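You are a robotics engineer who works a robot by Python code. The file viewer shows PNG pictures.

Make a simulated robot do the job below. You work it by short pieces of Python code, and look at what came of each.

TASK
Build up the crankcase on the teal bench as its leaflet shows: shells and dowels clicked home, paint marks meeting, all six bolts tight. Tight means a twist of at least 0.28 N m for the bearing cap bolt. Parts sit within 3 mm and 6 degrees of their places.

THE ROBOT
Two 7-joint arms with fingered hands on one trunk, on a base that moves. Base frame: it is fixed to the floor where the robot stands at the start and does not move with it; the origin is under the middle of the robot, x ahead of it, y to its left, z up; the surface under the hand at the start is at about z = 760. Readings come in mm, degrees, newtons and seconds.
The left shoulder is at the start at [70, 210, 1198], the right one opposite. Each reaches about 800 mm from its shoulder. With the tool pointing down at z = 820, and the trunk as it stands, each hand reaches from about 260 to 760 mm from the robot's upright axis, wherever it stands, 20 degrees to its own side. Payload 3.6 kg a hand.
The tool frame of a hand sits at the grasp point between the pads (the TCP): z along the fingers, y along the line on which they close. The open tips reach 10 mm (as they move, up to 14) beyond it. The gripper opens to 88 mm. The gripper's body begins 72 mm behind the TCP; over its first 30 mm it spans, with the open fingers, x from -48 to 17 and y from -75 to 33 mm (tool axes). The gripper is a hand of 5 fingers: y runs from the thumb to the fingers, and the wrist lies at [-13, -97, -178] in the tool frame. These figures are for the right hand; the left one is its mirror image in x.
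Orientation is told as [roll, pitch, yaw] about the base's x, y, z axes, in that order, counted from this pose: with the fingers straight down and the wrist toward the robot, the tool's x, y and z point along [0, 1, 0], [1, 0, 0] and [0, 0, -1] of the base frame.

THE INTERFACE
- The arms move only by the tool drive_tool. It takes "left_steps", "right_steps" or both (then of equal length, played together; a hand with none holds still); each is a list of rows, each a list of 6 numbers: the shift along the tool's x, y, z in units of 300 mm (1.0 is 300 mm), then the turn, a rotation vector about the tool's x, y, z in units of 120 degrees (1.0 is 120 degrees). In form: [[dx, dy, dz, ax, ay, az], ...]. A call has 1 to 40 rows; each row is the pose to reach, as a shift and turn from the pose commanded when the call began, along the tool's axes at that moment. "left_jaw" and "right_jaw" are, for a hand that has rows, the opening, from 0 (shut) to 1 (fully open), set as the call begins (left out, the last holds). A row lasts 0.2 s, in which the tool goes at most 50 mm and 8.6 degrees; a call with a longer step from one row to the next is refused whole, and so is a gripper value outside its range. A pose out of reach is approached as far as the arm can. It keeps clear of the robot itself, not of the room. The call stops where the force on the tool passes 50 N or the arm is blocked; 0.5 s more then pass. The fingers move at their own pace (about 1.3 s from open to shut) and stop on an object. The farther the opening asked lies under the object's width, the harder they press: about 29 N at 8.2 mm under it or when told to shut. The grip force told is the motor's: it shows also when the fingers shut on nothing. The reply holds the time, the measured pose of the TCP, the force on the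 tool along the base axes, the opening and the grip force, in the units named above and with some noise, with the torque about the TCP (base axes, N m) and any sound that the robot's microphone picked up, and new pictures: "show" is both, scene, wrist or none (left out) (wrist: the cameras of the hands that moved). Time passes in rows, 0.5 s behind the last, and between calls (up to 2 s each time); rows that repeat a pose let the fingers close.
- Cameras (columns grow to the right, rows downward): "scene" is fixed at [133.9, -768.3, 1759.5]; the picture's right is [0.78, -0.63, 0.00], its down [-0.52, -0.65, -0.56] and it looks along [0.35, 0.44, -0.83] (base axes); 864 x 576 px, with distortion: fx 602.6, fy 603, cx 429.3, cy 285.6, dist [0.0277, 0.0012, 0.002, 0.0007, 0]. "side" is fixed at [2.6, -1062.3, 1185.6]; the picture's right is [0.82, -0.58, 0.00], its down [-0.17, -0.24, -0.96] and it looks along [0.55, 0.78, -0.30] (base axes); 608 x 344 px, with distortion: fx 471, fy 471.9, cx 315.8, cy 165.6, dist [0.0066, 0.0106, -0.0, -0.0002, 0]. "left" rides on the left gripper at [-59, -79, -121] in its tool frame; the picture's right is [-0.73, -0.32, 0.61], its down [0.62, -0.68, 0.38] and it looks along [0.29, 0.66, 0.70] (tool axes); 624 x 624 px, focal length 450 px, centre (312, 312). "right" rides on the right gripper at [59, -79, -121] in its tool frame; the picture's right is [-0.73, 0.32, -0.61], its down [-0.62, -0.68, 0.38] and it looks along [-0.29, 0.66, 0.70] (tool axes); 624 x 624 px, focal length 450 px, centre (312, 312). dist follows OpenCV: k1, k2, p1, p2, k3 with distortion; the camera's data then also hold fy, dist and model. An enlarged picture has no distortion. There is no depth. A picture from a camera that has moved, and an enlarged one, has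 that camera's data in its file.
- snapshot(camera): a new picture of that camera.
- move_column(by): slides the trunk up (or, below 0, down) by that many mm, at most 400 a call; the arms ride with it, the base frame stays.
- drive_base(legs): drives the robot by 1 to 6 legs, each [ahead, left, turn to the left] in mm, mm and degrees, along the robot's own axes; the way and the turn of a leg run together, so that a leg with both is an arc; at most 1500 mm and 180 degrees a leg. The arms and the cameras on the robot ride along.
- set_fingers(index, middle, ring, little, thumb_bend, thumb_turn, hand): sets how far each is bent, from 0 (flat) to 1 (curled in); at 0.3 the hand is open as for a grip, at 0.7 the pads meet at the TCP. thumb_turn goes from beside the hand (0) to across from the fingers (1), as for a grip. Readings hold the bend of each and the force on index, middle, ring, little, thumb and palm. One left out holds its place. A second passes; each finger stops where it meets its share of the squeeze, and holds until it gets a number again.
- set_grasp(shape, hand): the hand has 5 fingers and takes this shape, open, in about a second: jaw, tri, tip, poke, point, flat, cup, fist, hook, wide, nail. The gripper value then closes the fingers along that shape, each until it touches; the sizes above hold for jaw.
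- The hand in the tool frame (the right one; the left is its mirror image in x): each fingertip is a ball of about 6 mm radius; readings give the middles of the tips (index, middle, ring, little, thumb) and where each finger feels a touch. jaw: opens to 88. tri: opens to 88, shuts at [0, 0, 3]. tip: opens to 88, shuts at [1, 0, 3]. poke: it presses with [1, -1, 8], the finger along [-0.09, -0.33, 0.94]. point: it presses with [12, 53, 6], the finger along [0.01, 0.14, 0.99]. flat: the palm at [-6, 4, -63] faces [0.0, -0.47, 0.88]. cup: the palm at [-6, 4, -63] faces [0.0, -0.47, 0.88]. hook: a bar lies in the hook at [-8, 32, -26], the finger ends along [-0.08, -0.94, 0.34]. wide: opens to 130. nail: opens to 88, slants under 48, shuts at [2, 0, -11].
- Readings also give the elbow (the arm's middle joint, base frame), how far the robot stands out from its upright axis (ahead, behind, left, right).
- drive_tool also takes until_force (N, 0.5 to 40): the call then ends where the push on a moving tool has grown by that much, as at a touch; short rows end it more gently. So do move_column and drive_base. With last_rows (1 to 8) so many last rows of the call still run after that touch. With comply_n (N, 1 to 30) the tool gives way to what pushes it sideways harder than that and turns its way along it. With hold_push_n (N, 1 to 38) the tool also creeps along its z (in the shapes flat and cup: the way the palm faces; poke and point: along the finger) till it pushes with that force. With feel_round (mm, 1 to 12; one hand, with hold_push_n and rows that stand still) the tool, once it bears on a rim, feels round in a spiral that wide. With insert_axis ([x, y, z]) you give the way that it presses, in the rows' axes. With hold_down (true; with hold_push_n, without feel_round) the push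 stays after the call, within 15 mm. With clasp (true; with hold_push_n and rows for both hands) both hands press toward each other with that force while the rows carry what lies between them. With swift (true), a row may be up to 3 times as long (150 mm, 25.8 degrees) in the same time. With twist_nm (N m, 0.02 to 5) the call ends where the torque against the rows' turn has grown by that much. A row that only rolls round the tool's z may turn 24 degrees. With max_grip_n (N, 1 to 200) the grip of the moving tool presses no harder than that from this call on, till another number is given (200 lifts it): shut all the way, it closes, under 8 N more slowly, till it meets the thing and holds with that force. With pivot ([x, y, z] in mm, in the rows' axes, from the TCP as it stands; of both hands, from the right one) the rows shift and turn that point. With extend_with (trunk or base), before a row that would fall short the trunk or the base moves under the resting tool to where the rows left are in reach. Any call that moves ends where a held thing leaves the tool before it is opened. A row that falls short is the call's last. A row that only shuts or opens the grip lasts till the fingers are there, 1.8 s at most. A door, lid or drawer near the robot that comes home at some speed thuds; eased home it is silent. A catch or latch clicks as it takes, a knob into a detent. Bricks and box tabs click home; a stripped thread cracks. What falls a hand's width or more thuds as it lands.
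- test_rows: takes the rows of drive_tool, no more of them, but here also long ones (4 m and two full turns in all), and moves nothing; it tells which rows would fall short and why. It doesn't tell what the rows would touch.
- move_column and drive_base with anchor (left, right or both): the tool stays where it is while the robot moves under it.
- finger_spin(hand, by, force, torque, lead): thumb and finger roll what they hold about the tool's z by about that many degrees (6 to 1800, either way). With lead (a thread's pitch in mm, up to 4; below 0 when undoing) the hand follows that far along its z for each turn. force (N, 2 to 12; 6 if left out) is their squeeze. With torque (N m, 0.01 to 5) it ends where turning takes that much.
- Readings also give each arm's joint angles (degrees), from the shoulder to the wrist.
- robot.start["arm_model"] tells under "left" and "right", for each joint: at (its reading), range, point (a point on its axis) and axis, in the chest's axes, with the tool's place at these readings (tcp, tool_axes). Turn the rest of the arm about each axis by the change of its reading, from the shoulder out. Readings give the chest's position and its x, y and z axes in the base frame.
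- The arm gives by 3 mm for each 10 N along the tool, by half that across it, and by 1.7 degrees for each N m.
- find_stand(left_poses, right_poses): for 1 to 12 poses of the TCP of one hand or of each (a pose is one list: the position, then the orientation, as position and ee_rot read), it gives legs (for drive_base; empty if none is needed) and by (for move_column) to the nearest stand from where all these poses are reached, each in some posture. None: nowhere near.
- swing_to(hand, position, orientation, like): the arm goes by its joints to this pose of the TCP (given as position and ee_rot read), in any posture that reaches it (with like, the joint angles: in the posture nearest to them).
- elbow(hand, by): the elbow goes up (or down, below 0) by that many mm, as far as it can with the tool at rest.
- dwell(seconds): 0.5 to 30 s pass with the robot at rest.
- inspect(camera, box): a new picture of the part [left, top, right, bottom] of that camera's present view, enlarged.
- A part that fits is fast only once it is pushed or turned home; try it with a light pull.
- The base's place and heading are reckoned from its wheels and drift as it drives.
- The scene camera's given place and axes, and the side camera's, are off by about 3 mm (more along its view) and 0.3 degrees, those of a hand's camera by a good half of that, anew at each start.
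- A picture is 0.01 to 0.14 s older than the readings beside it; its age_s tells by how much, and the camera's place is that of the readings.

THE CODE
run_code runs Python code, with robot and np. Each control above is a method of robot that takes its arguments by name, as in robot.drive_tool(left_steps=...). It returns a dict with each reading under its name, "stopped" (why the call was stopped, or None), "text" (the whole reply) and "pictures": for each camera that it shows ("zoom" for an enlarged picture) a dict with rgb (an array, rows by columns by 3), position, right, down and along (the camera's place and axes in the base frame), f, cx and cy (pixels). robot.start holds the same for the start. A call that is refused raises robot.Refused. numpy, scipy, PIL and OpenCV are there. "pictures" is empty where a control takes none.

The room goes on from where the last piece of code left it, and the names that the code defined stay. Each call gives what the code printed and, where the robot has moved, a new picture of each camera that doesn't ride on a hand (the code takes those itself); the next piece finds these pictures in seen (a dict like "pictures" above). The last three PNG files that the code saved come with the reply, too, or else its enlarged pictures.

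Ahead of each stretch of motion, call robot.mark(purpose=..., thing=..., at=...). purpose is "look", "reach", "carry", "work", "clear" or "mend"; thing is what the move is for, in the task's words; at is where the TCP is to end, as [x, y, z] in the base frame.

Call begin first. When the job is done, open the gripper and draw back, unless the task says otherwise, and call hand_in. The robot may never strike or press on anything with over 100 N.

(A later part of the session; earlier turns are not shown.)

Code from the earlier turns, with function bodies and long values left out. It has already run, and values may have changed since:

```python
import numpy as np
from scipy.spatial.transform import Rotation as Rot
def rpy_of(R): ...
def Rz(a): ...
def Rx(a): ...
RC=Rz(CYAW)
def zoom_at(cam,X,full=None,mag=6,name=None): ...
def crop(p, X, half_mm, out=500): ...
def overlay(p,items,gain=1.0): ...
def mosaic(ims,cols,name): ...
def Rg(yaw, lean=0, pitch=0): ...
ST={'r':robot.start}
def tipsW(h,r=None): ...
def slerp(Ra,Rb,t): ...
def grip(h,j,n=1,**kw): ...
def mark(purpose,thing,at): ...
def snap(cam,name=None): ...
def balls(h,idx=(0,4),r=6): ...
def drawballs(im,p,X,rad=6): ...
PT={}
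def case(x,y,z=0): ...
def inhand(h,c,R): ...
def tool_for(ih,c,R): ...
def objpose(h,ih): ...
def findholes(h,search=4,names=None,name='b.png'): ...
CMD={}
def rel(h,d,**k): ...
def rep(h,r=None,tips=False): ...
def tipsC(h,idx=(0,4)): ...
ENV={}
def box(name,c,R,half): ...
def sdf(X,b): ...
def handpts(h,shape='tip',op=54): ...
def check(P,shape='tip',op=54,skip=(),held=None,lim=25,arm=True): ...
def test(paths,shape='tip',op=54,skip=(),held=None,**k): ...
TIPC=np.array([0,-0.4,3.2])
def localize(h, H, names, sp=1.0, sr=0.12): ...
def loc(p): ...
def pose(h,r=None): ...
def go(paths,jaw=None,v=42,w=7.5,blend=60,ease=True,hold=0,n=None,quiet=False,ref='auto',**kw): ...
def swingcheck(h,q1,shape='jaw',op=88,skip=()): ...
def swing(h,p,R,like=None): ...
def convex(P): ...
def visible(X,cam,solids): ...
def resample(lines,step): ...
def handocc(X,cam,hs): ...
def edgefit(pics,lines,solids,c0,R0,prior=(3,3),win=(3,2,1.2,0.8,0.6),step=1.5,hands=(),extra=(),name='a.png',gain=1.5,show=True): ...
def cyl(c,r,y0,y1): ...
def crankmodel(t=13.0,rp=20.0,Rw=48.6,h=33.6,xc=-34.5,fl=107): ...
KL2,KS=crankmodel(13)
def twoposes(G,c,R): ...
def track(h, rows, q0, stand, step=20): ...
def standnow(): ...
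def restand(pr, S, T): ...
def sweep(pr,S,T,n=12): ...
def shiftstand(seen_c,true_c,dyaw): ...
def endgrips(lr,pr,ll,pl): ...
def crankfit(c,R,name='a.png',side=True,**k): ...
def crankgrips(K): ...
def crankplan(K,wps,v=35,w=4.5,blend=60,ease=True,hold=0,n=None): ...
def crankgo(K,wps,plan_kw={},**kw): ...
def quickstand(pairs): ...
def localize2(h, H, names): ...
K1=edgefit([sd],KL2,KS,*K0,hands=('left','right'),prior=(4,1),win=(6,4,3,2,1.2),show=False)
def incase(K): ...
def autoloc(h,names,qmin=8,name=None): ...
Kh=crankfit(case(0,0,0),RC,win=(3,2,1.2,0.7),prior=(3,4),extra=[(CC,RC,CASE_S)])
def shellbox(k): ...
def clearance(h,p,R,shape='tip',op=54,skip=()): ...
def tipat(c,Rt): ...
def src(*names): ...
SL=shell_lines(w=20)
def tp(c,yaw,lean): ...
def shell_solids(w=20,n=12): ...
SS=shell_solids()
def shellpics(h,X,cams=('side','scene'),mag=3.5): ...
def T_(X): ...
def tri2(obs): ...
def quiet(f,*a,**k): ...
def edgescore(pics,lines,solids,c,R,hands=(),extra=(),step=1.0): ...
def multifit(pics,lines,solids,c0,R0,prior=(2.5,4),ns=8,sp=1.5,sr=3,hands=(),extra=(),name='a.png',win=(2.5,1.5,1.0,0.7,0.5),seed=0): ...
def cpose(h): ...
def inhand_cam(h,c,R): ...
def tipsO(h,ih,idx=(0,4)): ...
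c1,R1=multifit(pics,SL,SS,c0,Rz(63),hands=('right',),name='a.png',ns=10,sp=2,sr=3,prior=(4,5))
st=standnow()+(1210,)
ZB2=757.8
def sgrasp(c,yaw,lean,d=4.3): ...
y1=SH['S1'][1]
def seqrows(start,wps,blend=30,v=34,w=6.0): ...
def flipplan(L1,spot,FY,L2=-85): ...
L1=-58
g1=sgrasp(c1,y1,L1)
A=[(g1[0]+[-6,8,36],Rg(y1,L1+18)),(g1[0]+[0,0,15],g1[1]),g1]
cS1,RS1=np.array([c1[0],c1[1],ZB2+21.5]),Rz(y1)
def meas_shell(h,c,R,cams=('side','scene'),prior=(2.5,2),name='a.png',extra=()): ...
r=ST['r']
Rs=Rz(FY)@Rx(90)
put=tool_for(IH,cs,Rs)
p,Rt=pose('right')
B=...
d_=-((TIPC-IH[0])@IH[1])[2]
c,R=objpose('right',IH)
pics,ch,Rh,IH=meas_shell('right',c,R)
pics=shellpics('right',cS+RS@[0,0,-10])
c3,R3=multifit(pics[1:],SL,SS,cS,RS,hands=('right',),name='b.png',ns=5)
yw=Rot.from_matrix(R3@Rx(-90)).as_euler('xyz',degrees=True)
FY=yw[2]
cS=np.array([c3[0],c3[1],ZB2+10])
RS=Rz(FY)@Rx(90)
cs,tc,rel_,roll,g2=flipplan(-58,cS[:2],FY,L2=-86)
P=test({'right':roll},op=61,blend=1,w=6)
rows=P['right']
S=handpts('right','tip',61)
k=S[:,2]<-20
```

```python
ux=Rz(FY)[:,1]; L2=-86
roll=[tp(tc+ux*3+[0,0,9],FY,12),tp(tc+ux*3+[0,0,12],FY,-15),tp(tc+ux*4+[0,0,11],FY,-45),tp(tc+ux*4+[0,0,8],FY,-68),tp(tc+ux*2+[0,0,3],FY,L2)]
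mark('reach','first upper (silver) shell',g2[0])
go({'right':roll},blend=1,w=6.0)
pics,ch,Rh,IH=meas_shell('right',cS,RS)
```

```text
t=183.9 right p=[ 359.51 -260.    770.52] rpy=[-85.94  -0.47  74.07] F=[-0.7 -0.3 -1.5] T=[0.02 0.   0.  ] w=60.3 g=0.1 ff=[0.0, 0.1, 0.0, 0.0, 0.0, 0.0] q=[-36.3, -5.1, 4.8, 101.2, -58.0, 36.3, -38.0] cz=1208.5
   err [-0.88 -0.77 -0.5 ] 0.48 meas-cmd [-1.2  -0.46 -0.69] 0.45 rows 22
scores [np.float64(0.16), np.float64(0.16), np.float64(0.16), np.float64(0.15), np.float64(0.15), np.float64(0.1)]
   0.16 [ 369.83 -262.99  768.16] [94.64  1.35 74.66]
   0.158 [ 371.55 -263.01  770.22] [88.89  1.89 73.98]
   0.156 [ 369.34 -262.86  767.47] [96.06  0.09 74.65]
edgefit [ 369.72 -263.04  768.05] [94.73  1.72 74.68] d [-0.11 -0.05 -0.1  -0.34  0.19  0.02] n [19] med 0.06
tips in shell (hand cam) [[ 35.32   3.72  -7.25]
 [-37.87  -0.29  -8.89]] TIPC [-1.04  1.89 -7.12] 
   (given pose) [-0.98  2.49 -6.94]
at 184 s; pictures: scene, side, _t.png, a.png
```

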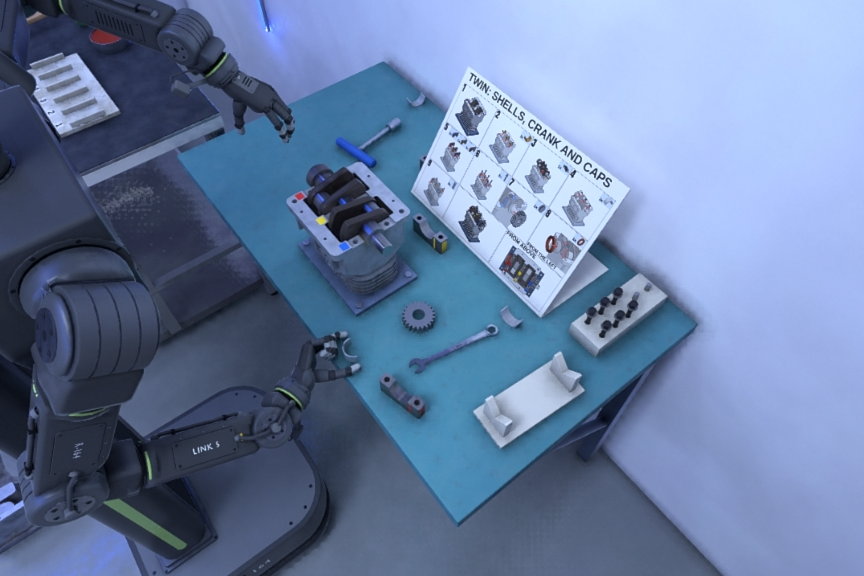

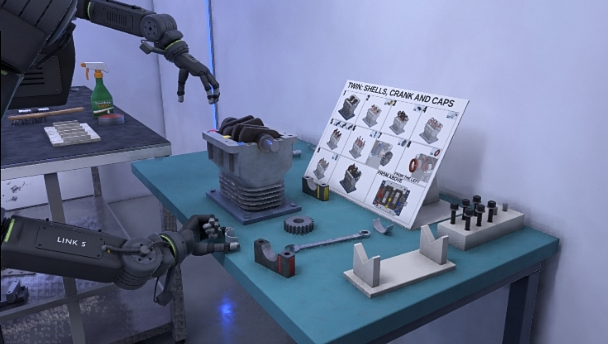

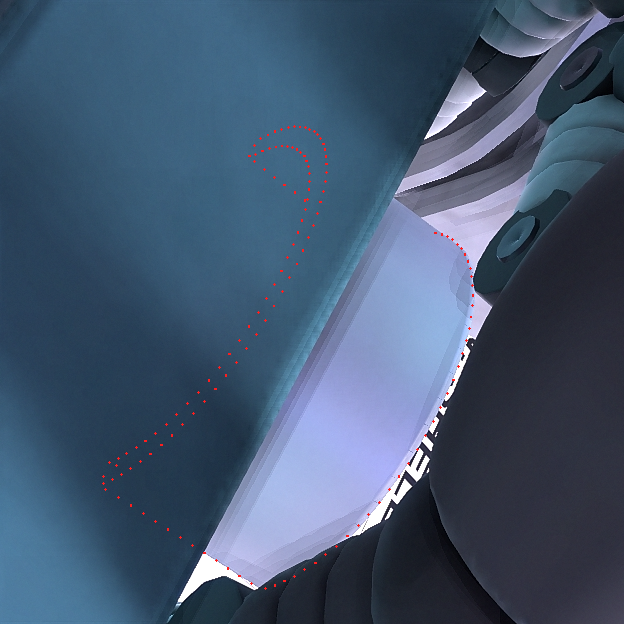

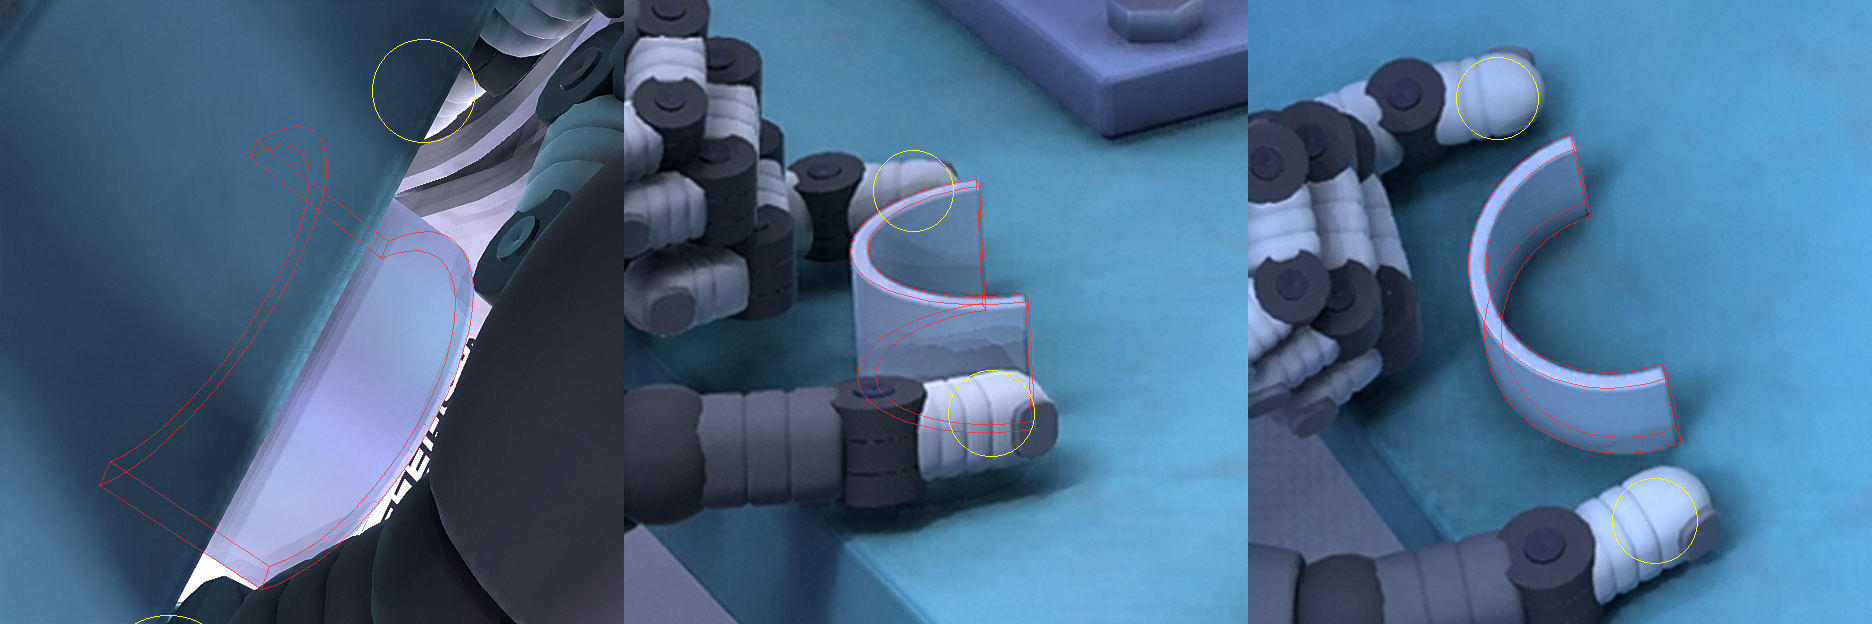

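```python
p,Rt=pose('right')
go({'right':[(p+RS@np.array([0.9,-1.5,2.9]),Rt)]},jaw={'right':0},n=2,hold=5,max_grip_n=5)
rep('right',tips=True)
pics=shellpics('right',cS+RS@[0,0,-10])
c3,R3=multifit(pics[1:],SL,SS,cS,RS,hands=('right',),name='_t.png',ns=5)
IH=inhand('right',c3,R3); print((TIPC-IH[0])@IH[1],Rot.from_matrix(R3@Rx(-90)).as_euler('xyz',degrees=True))
mosaic([drawballs(overlay(p,[(SL,c3,R3)],1.5),p,balls('right')) for p in pics],3,'a.png')
RJ=RC@Rx(180)
hov=tool_for(IH,case(0,0,40),RJ); print(hov[0],rpy_of(hov[1]))
p,Rt=pose('right')
Dp=[(p+[0,0,26],slerp(Rt,Rg(72,-70),0.5)),(np.array([425,-290,835.]),Rg(60,-32)),(np.array([485,-290,930.]),Rg(36,-6)),(np.array([495,-205,1005.]),Rg(14,0)),(hov[0]+[0,-12,20],Rg(0,2)),hov]
P=test({'right':Dp},op=38,blend=[15,40,50,50,18],v=32,w=6)
v,Q=track('right',P['right'],ST['r']['right_joint angles'],st); print(v,np.round(Q[::2]).astype(int) if Q is not None else None)
```

```text
t=185.9 right p=[ 363.58 -259.71  769.67] rpy=[-85.8   -0.53  74.12] F=[0.4 0.3 0.3] T=[0.01 0.03 0.02] w=38.0 g=5.1 ff=[4.7, 0.0, 0.0, 0.1, 5.0, 0.0] q=[-35.8, -2.8, 2.8, 101.0, -54.8, 34.1, -39.7] cz=1208.0
   err [1.03 0.22 0.65] 0.16 meas-cmd [0.6  0.02 0.43] 0.4 rows 7
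t=185.9 right p=[ 363.58 -259.71  769.67] rpy=[-85.8   -0.53  74.12] F=[0.4 0.3 0.3] T=[0.01 0.03 0.02] w=38.0 g=5.1 ff=[4.7, 0.0, 0.0, 0.1, 5.0, 0.0] q=[-35.8, -2.8, 2.8, 101.0, -54.8, 34.1, -39.7] cz=1208.0
  tips [[0.1, 22.9, 3.0], [-7.3, -2.5, -45.7], [-21.3, -6.3, -52.4], [-31.6, -6.1, -55.5], [0.1, -28.0, 1.9]] bend [0.54, 0.98, 0.99, 1.0, 0.53, 1.0]
scores [np.float64(0.88), np.float64(0.88), np.float64(0.88), np.float64(0.88), np.float64(0.4)]
   0.877 [ 369.9  -261.83  767.68] [89.88 -0.57 74.6 ]
   0.877 [ 369.9  -261.82  767.67] [89.88 -0.59 74.59]
   0.877 [ 369.9  -261.82  767.67] [89.88 -0.59 74.58]
edgefit [ 369.9  -261.82  767.66] [89.9  -0.59 74.57] d [ 0.01  0.01 -0.01  0.02  0.01 -0.02] n [105, 129] med 0.07
[-0.05  1.78 -3.46] [-0.1  -0.59 74.57]
[492.71 -95.56 974.86] [ 4.3   0.46 -1.1 ]
25 rows: ['every row is in reach']
right hand clearance {'bench': (10.7, 0, (0, -25, 3)), 'nose': (23.1, 17, (0, 25, 3)), 'crankin': (2.3, 24, (0, 25, 3))} 
   arm (min,max over elbow, row) {} 
   margins [39, 33, 27, 24, 21, 18, 17, 16, 15, 15, 16, 17, 18, 19, 20, 21, 22, 21, 21, 21, 22, 22, 21, 21, 21]
14.110729507994709 [[ -37    3   -2  104  -50   27  -40]
 [ -38   16  -11  116  -72    5   -2]
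 [ -18   48  -40  123  -50  -30    9]
 [  10   61  -66  127  -32  -43   19]
 [  41   65  -90  129  -14  -45   28]
 [  67   64 -109  128    4  -43   36]
 [  84   63 -119  126   21  -40   41]
 [  98   59 -126  124   36  -38   46]
 [ 108   54 -130  123   48  -39   55]
 [ 109   48 -122  124   52  -50   69]
 [ 108   36 -117  122   55  -60   87]
 [ 109   22 -118  117   57  -66  104]
 [ 106   19 -118  114   55  -66  109]]
at 186 s; pictures: scene, side, _t.png, a.png
```

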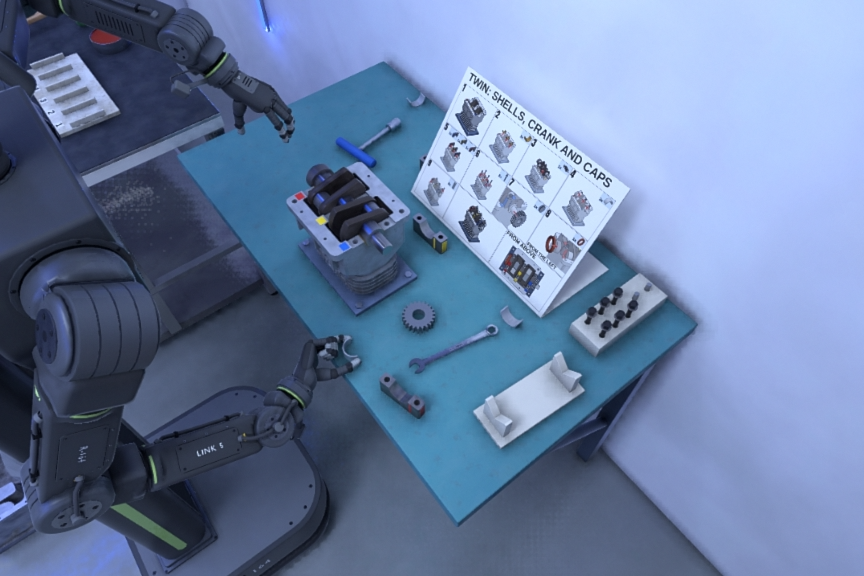

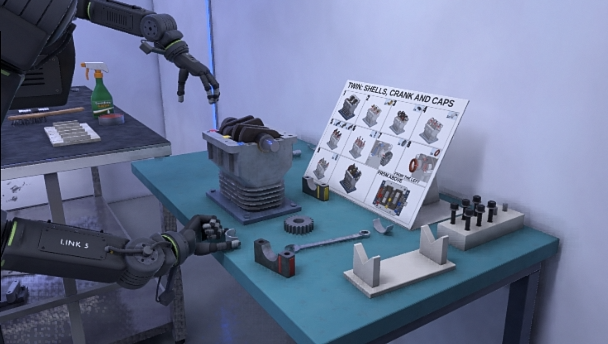

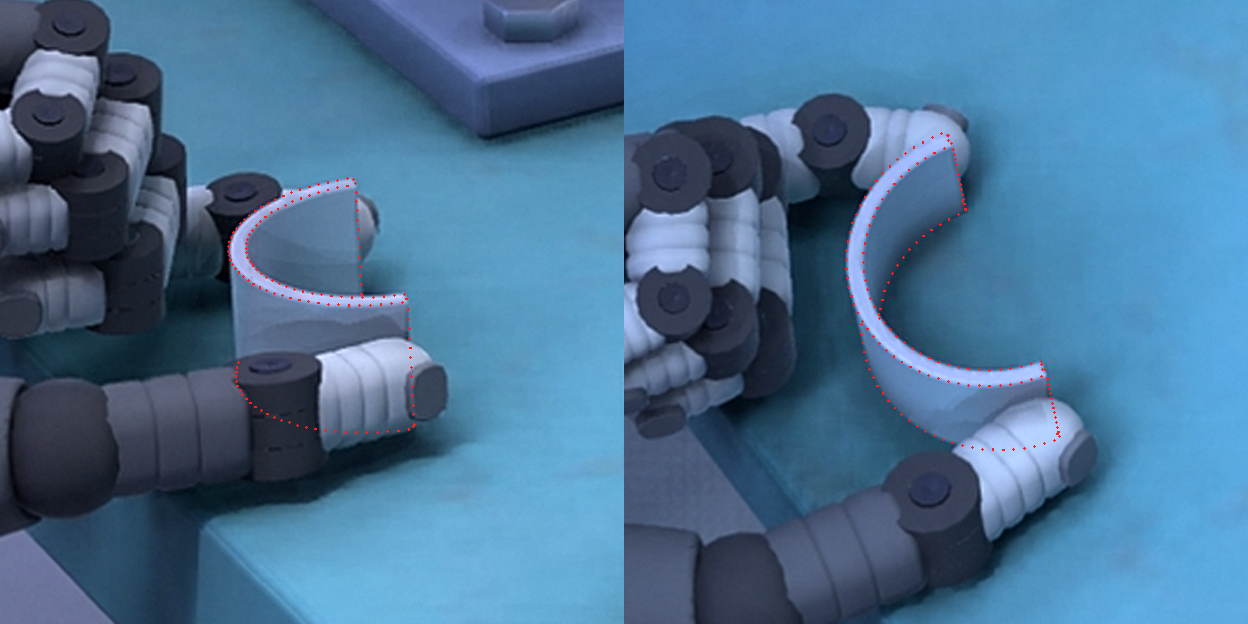

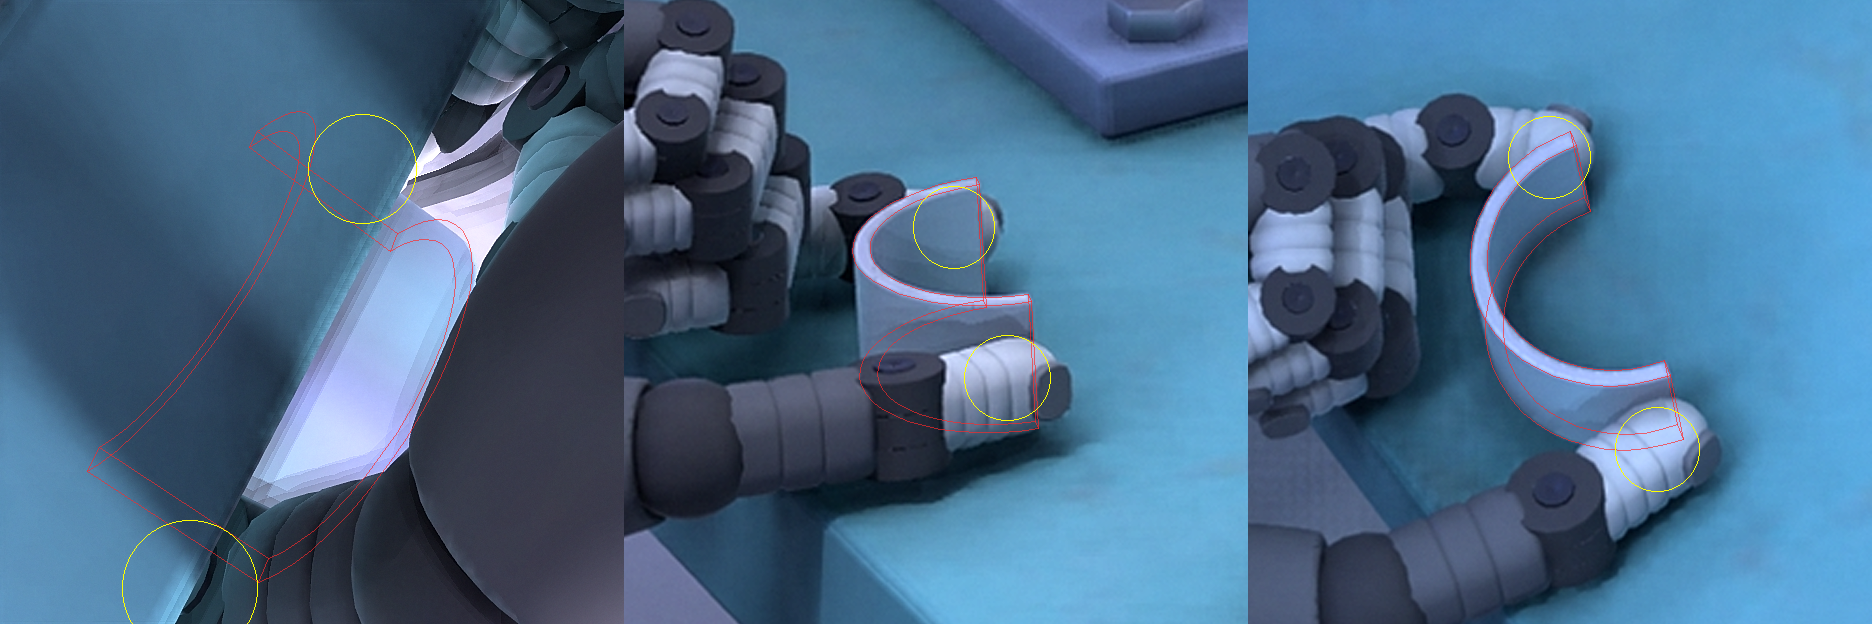

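```python
hov=tool_for(IH,case(0,0,43),RJ); hov=(hov[0]+[0,1,0],Rg(-1.1,2.5,-0.4))
Dp=[(p+[0,0,26],slerp(Rt,Rg(72,-70),0.5)),(np.array([425,-290,835.]),Rg(60,-32)),(np.array([485,-290,930.]),Rg(36,-6)),(np.array([495,-205,1005.]),Rg(14,0)),(hov[0]+[0,-12,18],Rg(0,2)),hov]
mark('carry','first upper (silver) shell',tool_for(IH,case(0,0,4),RJ)[0])
r=go({'right':Dp},blend=[15,40,50,50,18],v=32,w=6)
rep('right',tips=True)
f=snap('right','c.png')
if not r['stopped']:
    H,ok=autoloc('right',['Rn','Rf','Yn','Yf','Bn','Bf','Dn','Df','s1','s2','s3','s4'],name='b.png')
    c,R=objpose('right',IH)
    pics,ch,Rh,IHc=meas_shell('right',c,R)
```

```text
t=191.5 right p=[492.07 -93.63 976.57] rpy=[ 2.44 -0.6  -0.94] F=[0.1 0.2 0.5] T=[ 0.01 -0.02 -0.01] w=36.3 g=4.8 ff=[4.5, 0.1, 0.0, 0.1, 4.5, 0.0] q=[94.5, 21.2, -104.1, 114.4, 49.9, -78.5, 100.7] cz=1203.3
   err [-0.65  0.93 -1.29] 0.27 meas-cmd [-0.89  1.26 -1.75] 0.37 rows 25
t=191.5 right p=[492.07 -93.63 976.57] rpy=[ 2.44 -0.6  -0.94] F=[0.1 0.2 0.5] T=[ 0.01 -0.02 -0.01] w=36.3 g=4.8 ff=[4.5, 0.1, 0.0, 0.1, 4.5, 0.0] q=[94.5, 21.2, -104.1, 114.4, 49.9, -78.5, 100.7] cz=1203.3
  tips [[0.1, 22.9, 3.0], [-7.7, -1.4, -48.1], [-20.5, -3.7, -54.1], [-31.4, -6.0, -58.8], [-0.1, -26.7, 3.2]] bend [0.54, 0.99, 1.0, 1.0, 0.53, 1.0]
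right {'Rn': (16, [0.9, -1.7]), 'Rf': (13, [1.0, -1.9]), 'Yn': (11, [0.8, -1.8]), 'Yf': (12, [0.8, -1.8]), 'Bn': (4, [-3.6, -2.7]), 'Bf': (1, [-0.5, -1.8]), 'Df': (2, [2.1, 0.4]), 's1': (15, [0.9, -1.8]), 's3': (23, [1.0, -1.9]), 's4': (7, [0.6, -1.8])}
localize right [-0.84  1.82 -0.04 -0.01  0.    0.05] res [0.04 0.07 0.07 0.06 0.03 0.04]
scores [np.float64(0.6), np.float64(0.59), np.float64(0.44), np.float64(0.43), np.float64(0.35), np.float64(0.33)]
   0.596 [490.54 -91.16 969.52] [177.48   2.26   1.07]
   0.586 [490.27 -91.29 969.95] [176.61   2.55   0.52]
   0.444 [483.41 -88.49 971.9 ] [179.73   6.29  -2.37]
edgefit [490.51 -91.16 969.56] [177.43   2.32   1.06] d [-0.03  0.    0.04 -0.05  0.06 -0.  ] n [92] med 0.12
tips in shell (hand cam) [[ 23.88   3.28  -4.55]
 [-25.62   1.63  -1.85]] TIPC [ 0.64  2.5  -3.18] 
   (given pose) [-0.05  1.78 -3.46]
at 192 s; pictures: scene, side, b.png, _t.png, a.png
```

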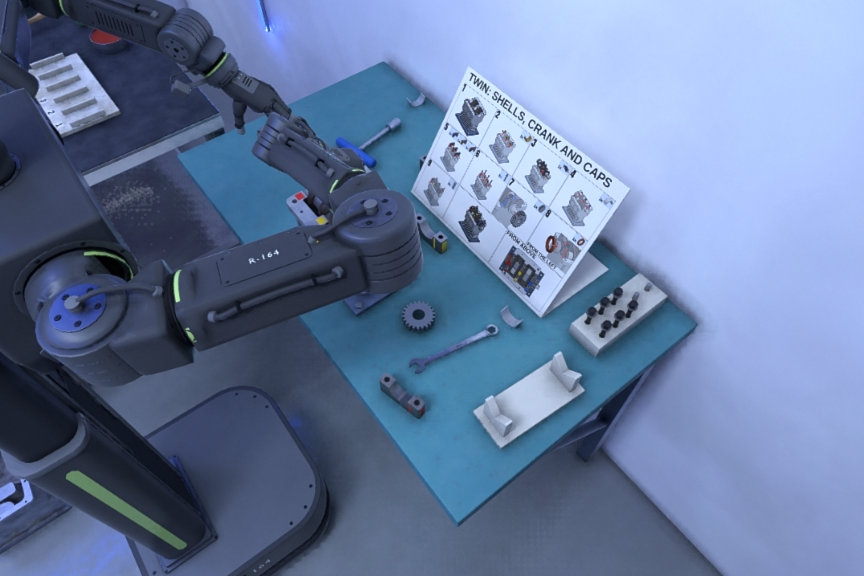

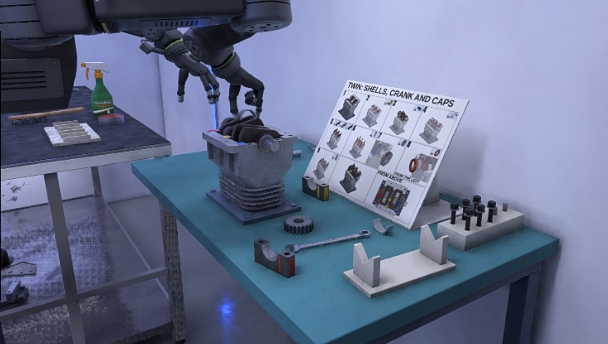

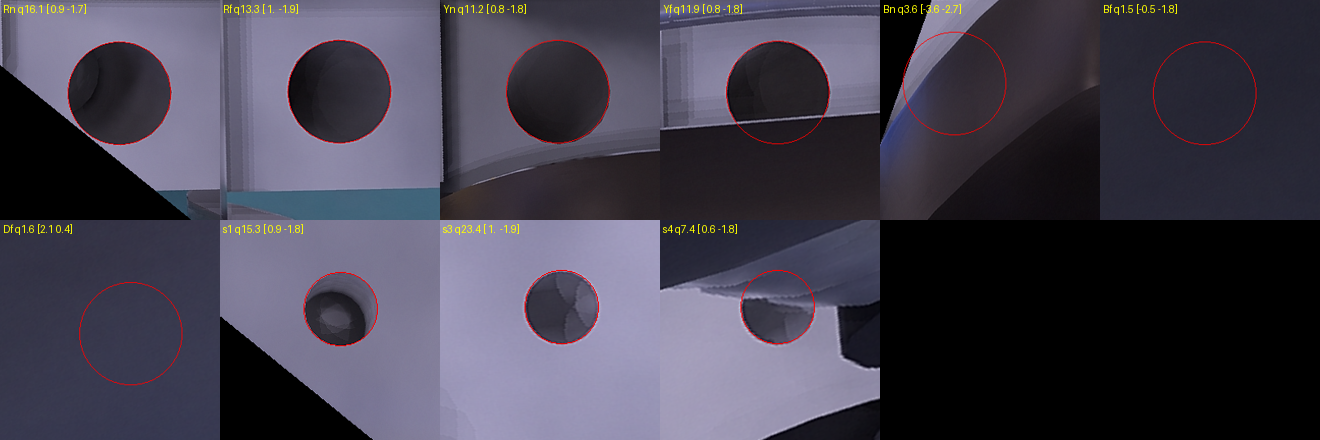

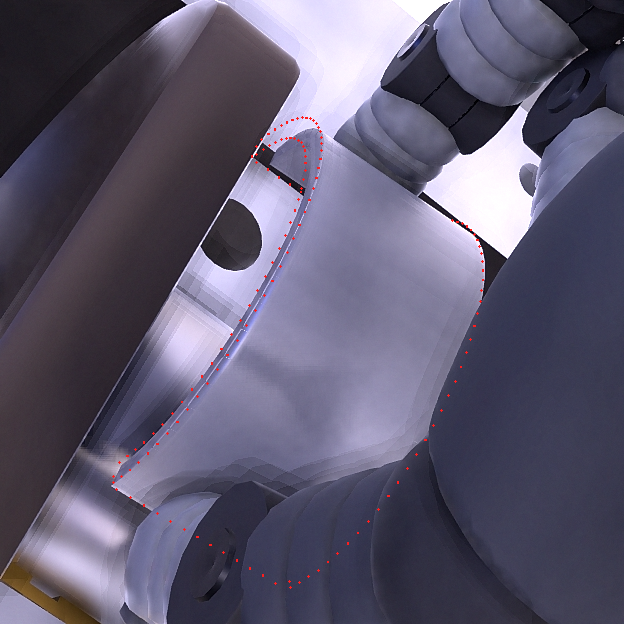

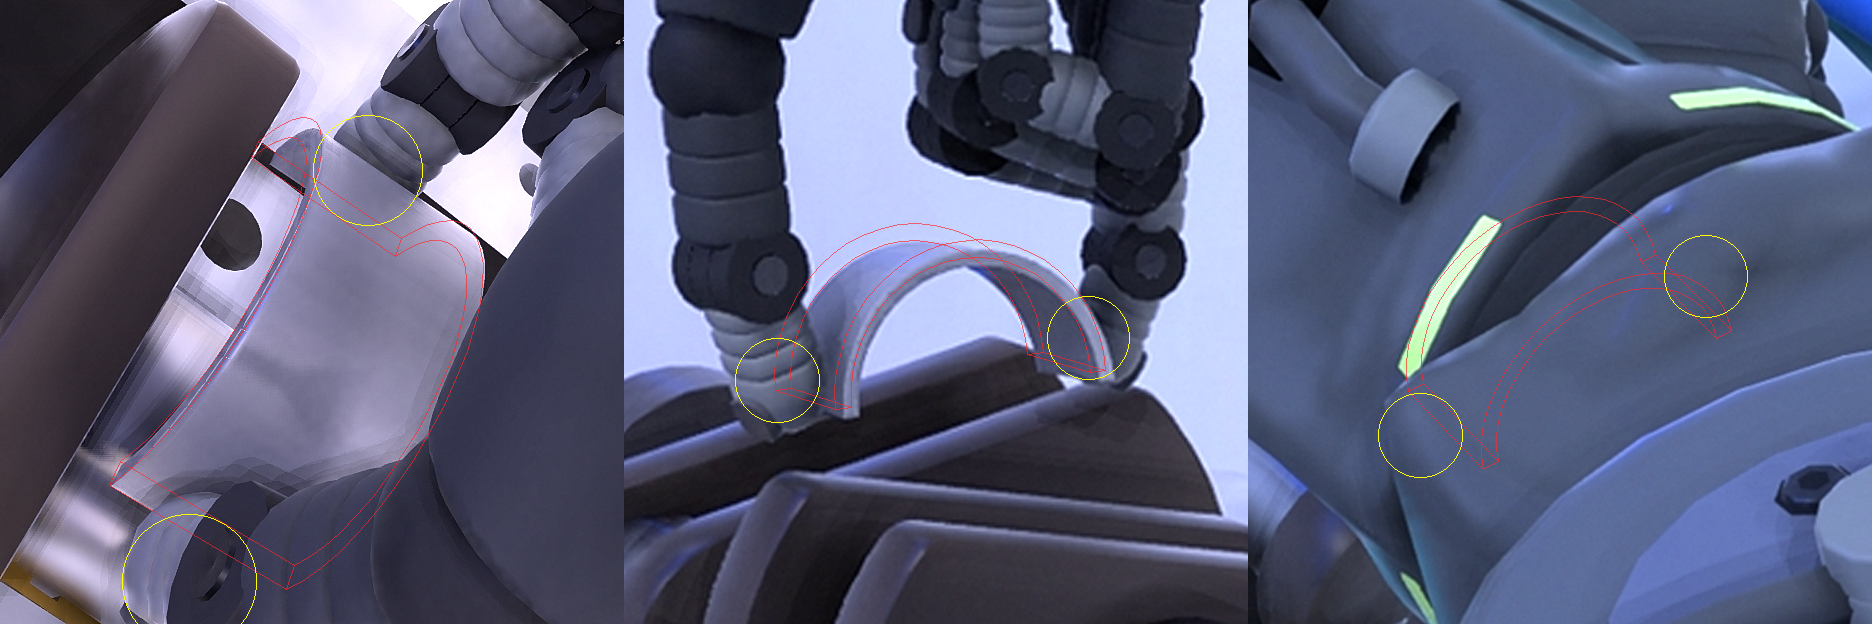

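```python
Hl,okl=autoloc('left',['Rn','Rf','Yn','Bn','Dn','Df','s1','s2','s3','s4'],name='b.png')
X=c+[0,0,10]
fl=snap('left'); zl=loc(zoom_at('left',X,fl,5))
pj=[loc(pics[0]),pics[1],zl]
KIN=(case(-0.1,0.3,0.5),RC@K1[1]@K1[1].T) if False else None
c5,R5=multifit(pj,SL,SS,c+[0,0,-1],R,hands=('right',),name='a.png',ns=8,prior=(2.5,3),sr=2)
incase((c5,R5@Rx(180))); IH=inhand('right',c5,R5); print((TIPC-IH[0])@IH[1], tipsC('right'))
incase(K1)
```

```text
left {'Rn': (13, [1.9, -3.6]), 'Rf': (6, [2.5, -3.8]), 'Yn': (3, [-0.6, -0.6]), 'Dn': (16, [1.6, -3.6]), 'Df': (3, [-4.0, 0.2]), 's1': (22, [1.6, -4.0]), 's3': (19, [2.9, -3.9]), 's4': (10, [3.0, -4.3])}
scores [np.float64(0.65), np.float64(0.64), np.float64(0.61), np.float64(0.59), np.float64(0.52), np.float64(0.52), np.float64(0.5), np.float64(0.42)]
   0.645 [491.27 -91.43 967.44] [174.28  -1.37  -0.96]
   0.642 [491.2  -91.45 967.48] [174.36  -1.41  -0.82]
   0.605 [491.32 -91.36 967.42] [174.39  -1.31  -1.13]
edgefit [491.22 -91.48 967.47] [174.25  -1.47  -0.85] d [-0.05 -0.05  0.03 -0.03 -0.09  0.11] n [94, 130, 64] med 0.11
in case [-1.21  2.04 39.25] [-5.75 -1.47  0.31]
[-0.59  0.76 -5.28] [[ 21.36   2.02  45.03]
 [-28.23   1.58  44.26]]
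in case [ -8.22 -25.53  97.72] [ 0.22 -0.27 -1.4 ]
at 192 s; pictures: b.png, a.png
```

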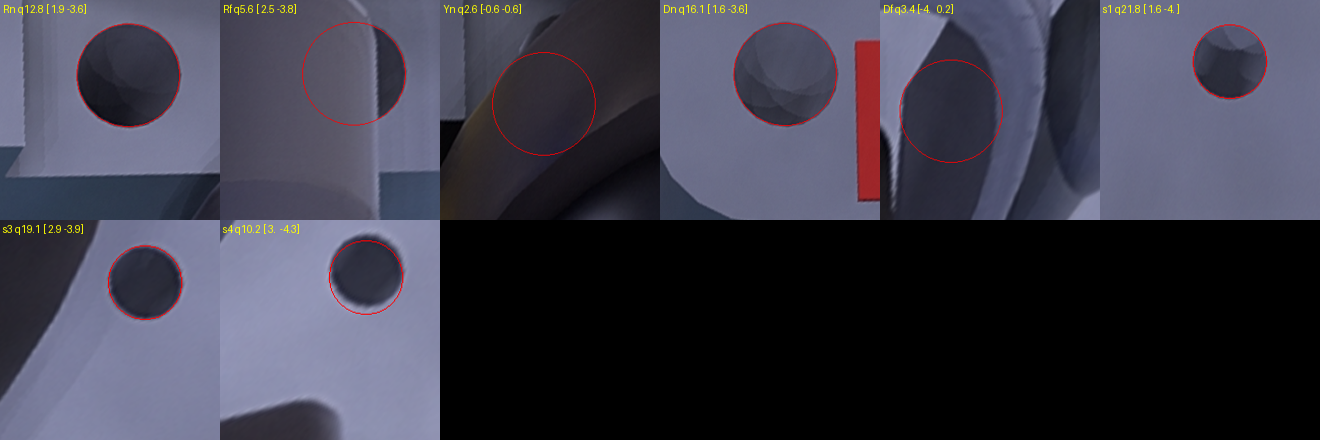

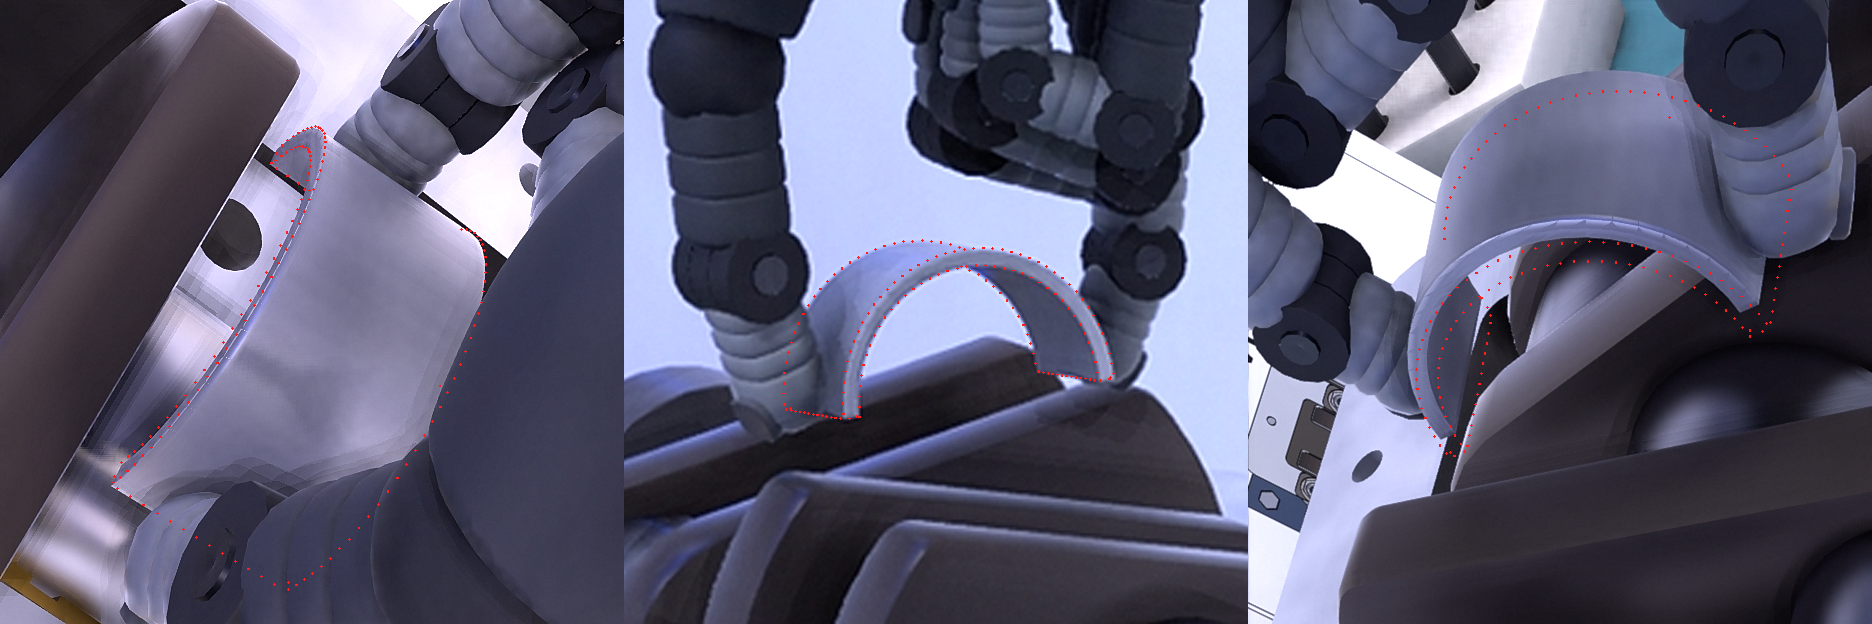

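```python
localize('left',Hl,['Rn','Dn','s1','s3'],sp=2.0,sr=0.2)
pj=[loc(pics[0]),pics[1],loc(zl)]
c5,R5=multifit(pj,SL,SS,c5,R5,hands=('right',),name='a.png',ns=8,prior=(2.5,3),sr=1.5,sp=1)
incase((c5,R5@Rx(180))); IH=inhand('right',c5,R5); print((TIPC-IH[0])@IH[1], tipsC('right'),rpy_of(pose('right')[1]))
```

```text
localize left [-0.95  2.22 -1.44  0.05 -0.01 -0.02] res [0.02 0.03 0.03 0.01]
scores [np.float64(0.85), np.float64(0.85), np.float64(0.85), np.float64(0.85), np.float64(0.85), np.float64(0.85), np.float64(0.85), np.float64(0.85)]
   0.852 [491.2  -91.42 967.41] [174.31  -1.4   -0.63]
   0.852 [491.2  -91.42 967.41] [174.28  -1.39  -0.64]
   0.851 [491.2  -91.42 967.42] [174.28  -1.39  -0.64]
edgefit [491.2  -91.42 967.42] [174.29  -1.38  -0.64] d [-0.   -0.    0.01 -0.02  0.02 -0.01] n [97, 131, 132] med 0.1
in case [-1.22  2.1  39.2 ] [-5.71 -1.38  0.52]
[-0.58  0.81 -5.32] [[ 21.36   2.02  45.03]
 [-28.23   1.58  44.26]] [ 2.41 -0.64 -0.87]
at 192 s; pictures: a.png
```

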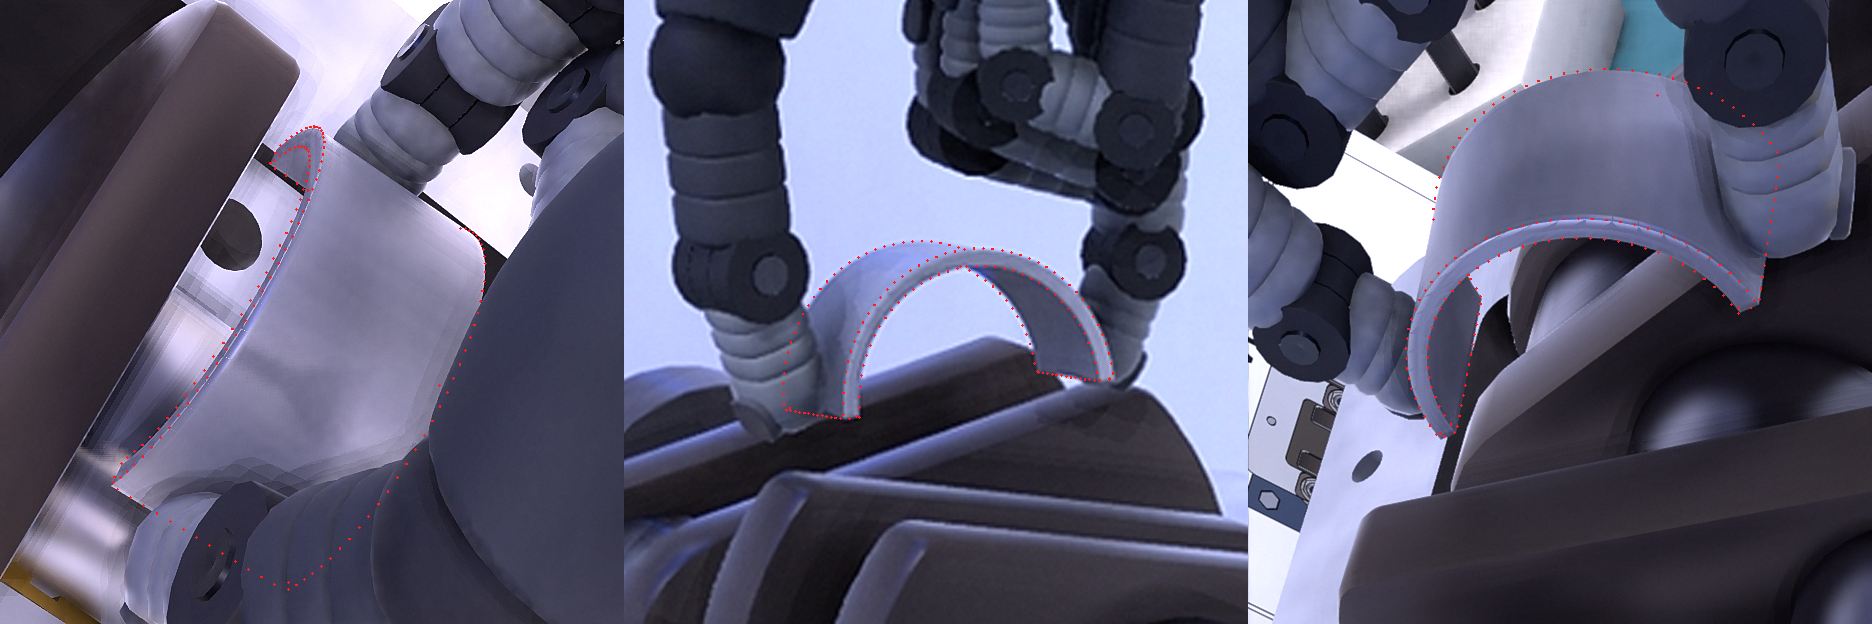

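```python
def shell_target(y,z,tilt=0,x=-0.1): return tool_for(IH,case(x,y,z),RC@Rx(tilt)@Rx(180))
t1=shell_target(-0.1,36,-2.8); t2=shell_target(-0.1,17,-2.8)
print(rpy_of(t1[1]))
r=go({'right':[t1,t2]},blend=2,v=7,w=2.5,until_force=3)
def casemeas(h='right',other='left',cams=('side',),names=['Rn','Rf','Yn','Yf','Bn','Bf','Dn','Df','s1','s2','s3','s4'],lines=None,solids=None,off=(0,0,-10),flip=Rx(180),mag=3.5,prior=(2,2)):
    global IH
    lines=lines or SL; solids=solids or SS
    for hh in (h,other):
        if hh is None: continue
        H=findholes(hh,search=5,names=names,name='_t.png'); ok=[k for k in H if H[k][2]>9.5]
        if len(ok)>=3:
            m=np.median([H[k][1]-PT[k] for k in ok],0); ok=[k for k in ok if np.linalg.norm(H[k][1]-PT[k]-m)<1.3]
        print(hh,ok)
        if len(ok)>=2: localize(hh,H,ok,sp=1.5,sr=0.15)
    c,R=objpose(h,IH); X=c+R@np.array(off,float)
    pj=[loc(zoom_at(h,X,snap(h),mag))]+[crop(zoom_at(cam,X),X,45*3.5/mag,624) for cam in cams]
    if other: pj.append(loc(zoom_at(other,X,snap(other),min(6,mag*1.4))))
    c,R=multifit(pj,lines,solids,c,R,hands=(h,),name='a.png',ns=5,prior=prior,sr=1.0,sp=0.8,extra=OCC,win=(2,1.3,0.9,0.6,0.5))
    incase((c,R@flip)); IH=inhand(h,c,R); print('TIPC in part',(TIPC-IH[0])@IH[1],'tips in case',tipsC(h),rpy_of(pose(h)[1]))
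    return pj,c,R
print([k for k in ('Kd','Kl','Kr','Kg','Kt','K0','K1','Kh') if k in globals()]); 
for k in('Kd','Kl','Kr','Kg','Kt','K0','Kh'):
    try: incase(globals()[k])
    except Exception as e: print(k,e)
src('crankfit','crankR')
```

```text
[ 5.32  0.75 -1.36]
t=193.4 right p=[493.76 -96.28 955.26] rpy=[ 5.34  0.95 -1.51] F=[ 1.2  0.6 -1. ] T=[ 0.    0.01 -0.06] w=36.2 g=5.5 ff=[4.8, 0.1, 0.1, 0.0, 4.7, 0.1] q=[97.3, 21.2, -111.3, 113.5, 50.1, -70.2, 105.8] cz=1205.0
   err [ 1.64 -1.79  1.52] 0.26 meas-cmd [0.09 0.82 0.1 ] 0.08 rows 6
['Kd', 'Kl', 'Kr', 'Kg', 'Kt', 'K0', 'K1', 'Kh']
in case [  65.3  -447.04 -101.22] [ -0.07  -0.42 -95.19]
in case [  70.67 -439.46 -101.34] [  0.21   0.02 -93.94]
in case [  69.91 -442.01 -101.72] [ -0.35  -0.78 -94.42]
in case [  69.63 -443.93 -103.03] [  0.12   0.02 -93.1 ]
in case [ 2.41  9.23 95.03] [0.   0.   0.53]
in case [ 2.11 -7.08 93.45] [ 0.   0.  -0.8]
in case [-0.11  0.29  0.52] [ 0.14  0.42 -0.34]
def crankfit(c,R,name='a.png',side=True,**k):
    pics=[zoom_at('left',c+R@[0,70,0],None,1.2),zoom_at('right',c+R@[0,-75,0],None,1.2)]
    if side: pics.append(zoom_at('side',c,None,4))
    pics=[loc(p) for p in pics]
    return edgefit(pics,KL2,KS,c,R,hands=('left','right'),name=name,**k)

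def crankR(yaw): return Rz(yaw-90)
at 193 s; pictures: scene, side
```

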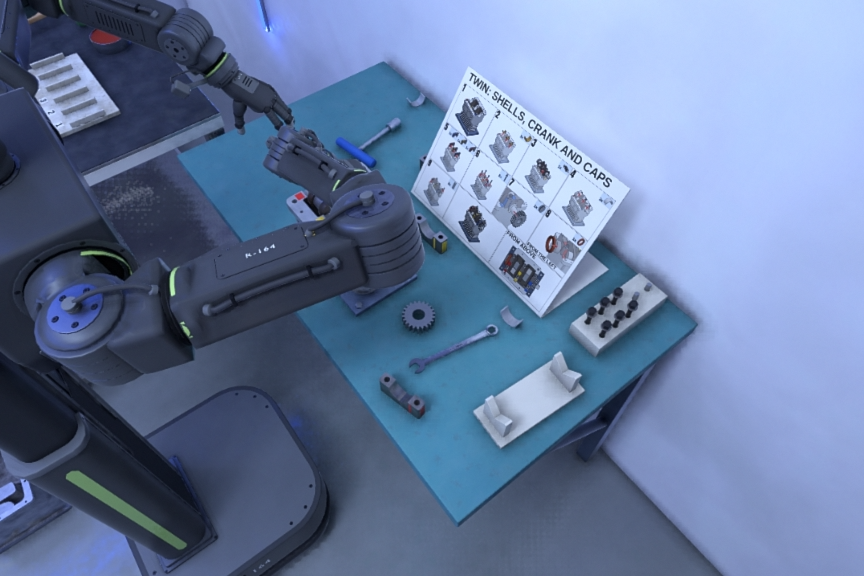

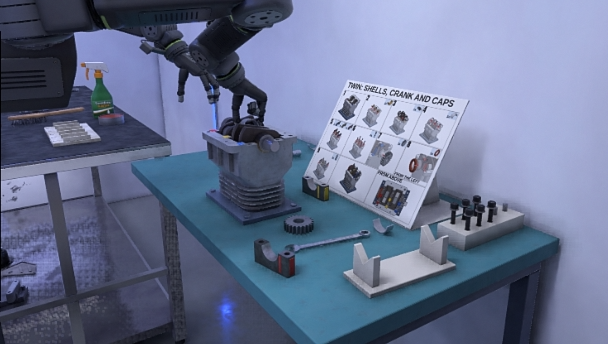

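```python
OCC=[(Kh[0],Kh[1],KS)]
pj,c5,R5=casemeas()
```

```text
right ['Rn', 'Rf', 'Yn', 's1', 's3']
localize right [-0.64  1.05 -1.03 -0.    0.05  0.09] res [0.03 0.07 0.05 0.04 0.06]
left ['Rn', 'Dn', 's1', 's3']
localize left [-0.86  2.15 -1.44  0.04 -0.02 -0.02] res [0.03 0.03 0.03 0.02]
scores [np.float64(0.85), np.float64(0.85), np.float64(0.85), np.float64(0.83), np.float64(0.79)]
   0.854 [492.98 -94.61 945.67] [177.31   0.19   0.  ]
   0.853 [492.98 -94.61 945.67] [177.31   0.26   0.01]
   0.853 [492.98 -94.6  945.67] [177.33   0.19   0.01]
edgefit [492.98 -94.61 945.68] [177.3    0.26   0.  ] d [-0.   -0.    0.01 -0.01  0.07 -0.  ] n [91, 82, 100] med 0.07
in case [ 0.62 -1.06 17.47] [-2.7   0.26  1.16]
TIPC in part [-0.68  0.53 -5.27] tips in case [[ 23.26  -1.4   22.56]
 [-26.13  -1.65  23.67]] [ 5.34  0.99 -1.48]
at 193 s; pictures: _t.png, a.png
```

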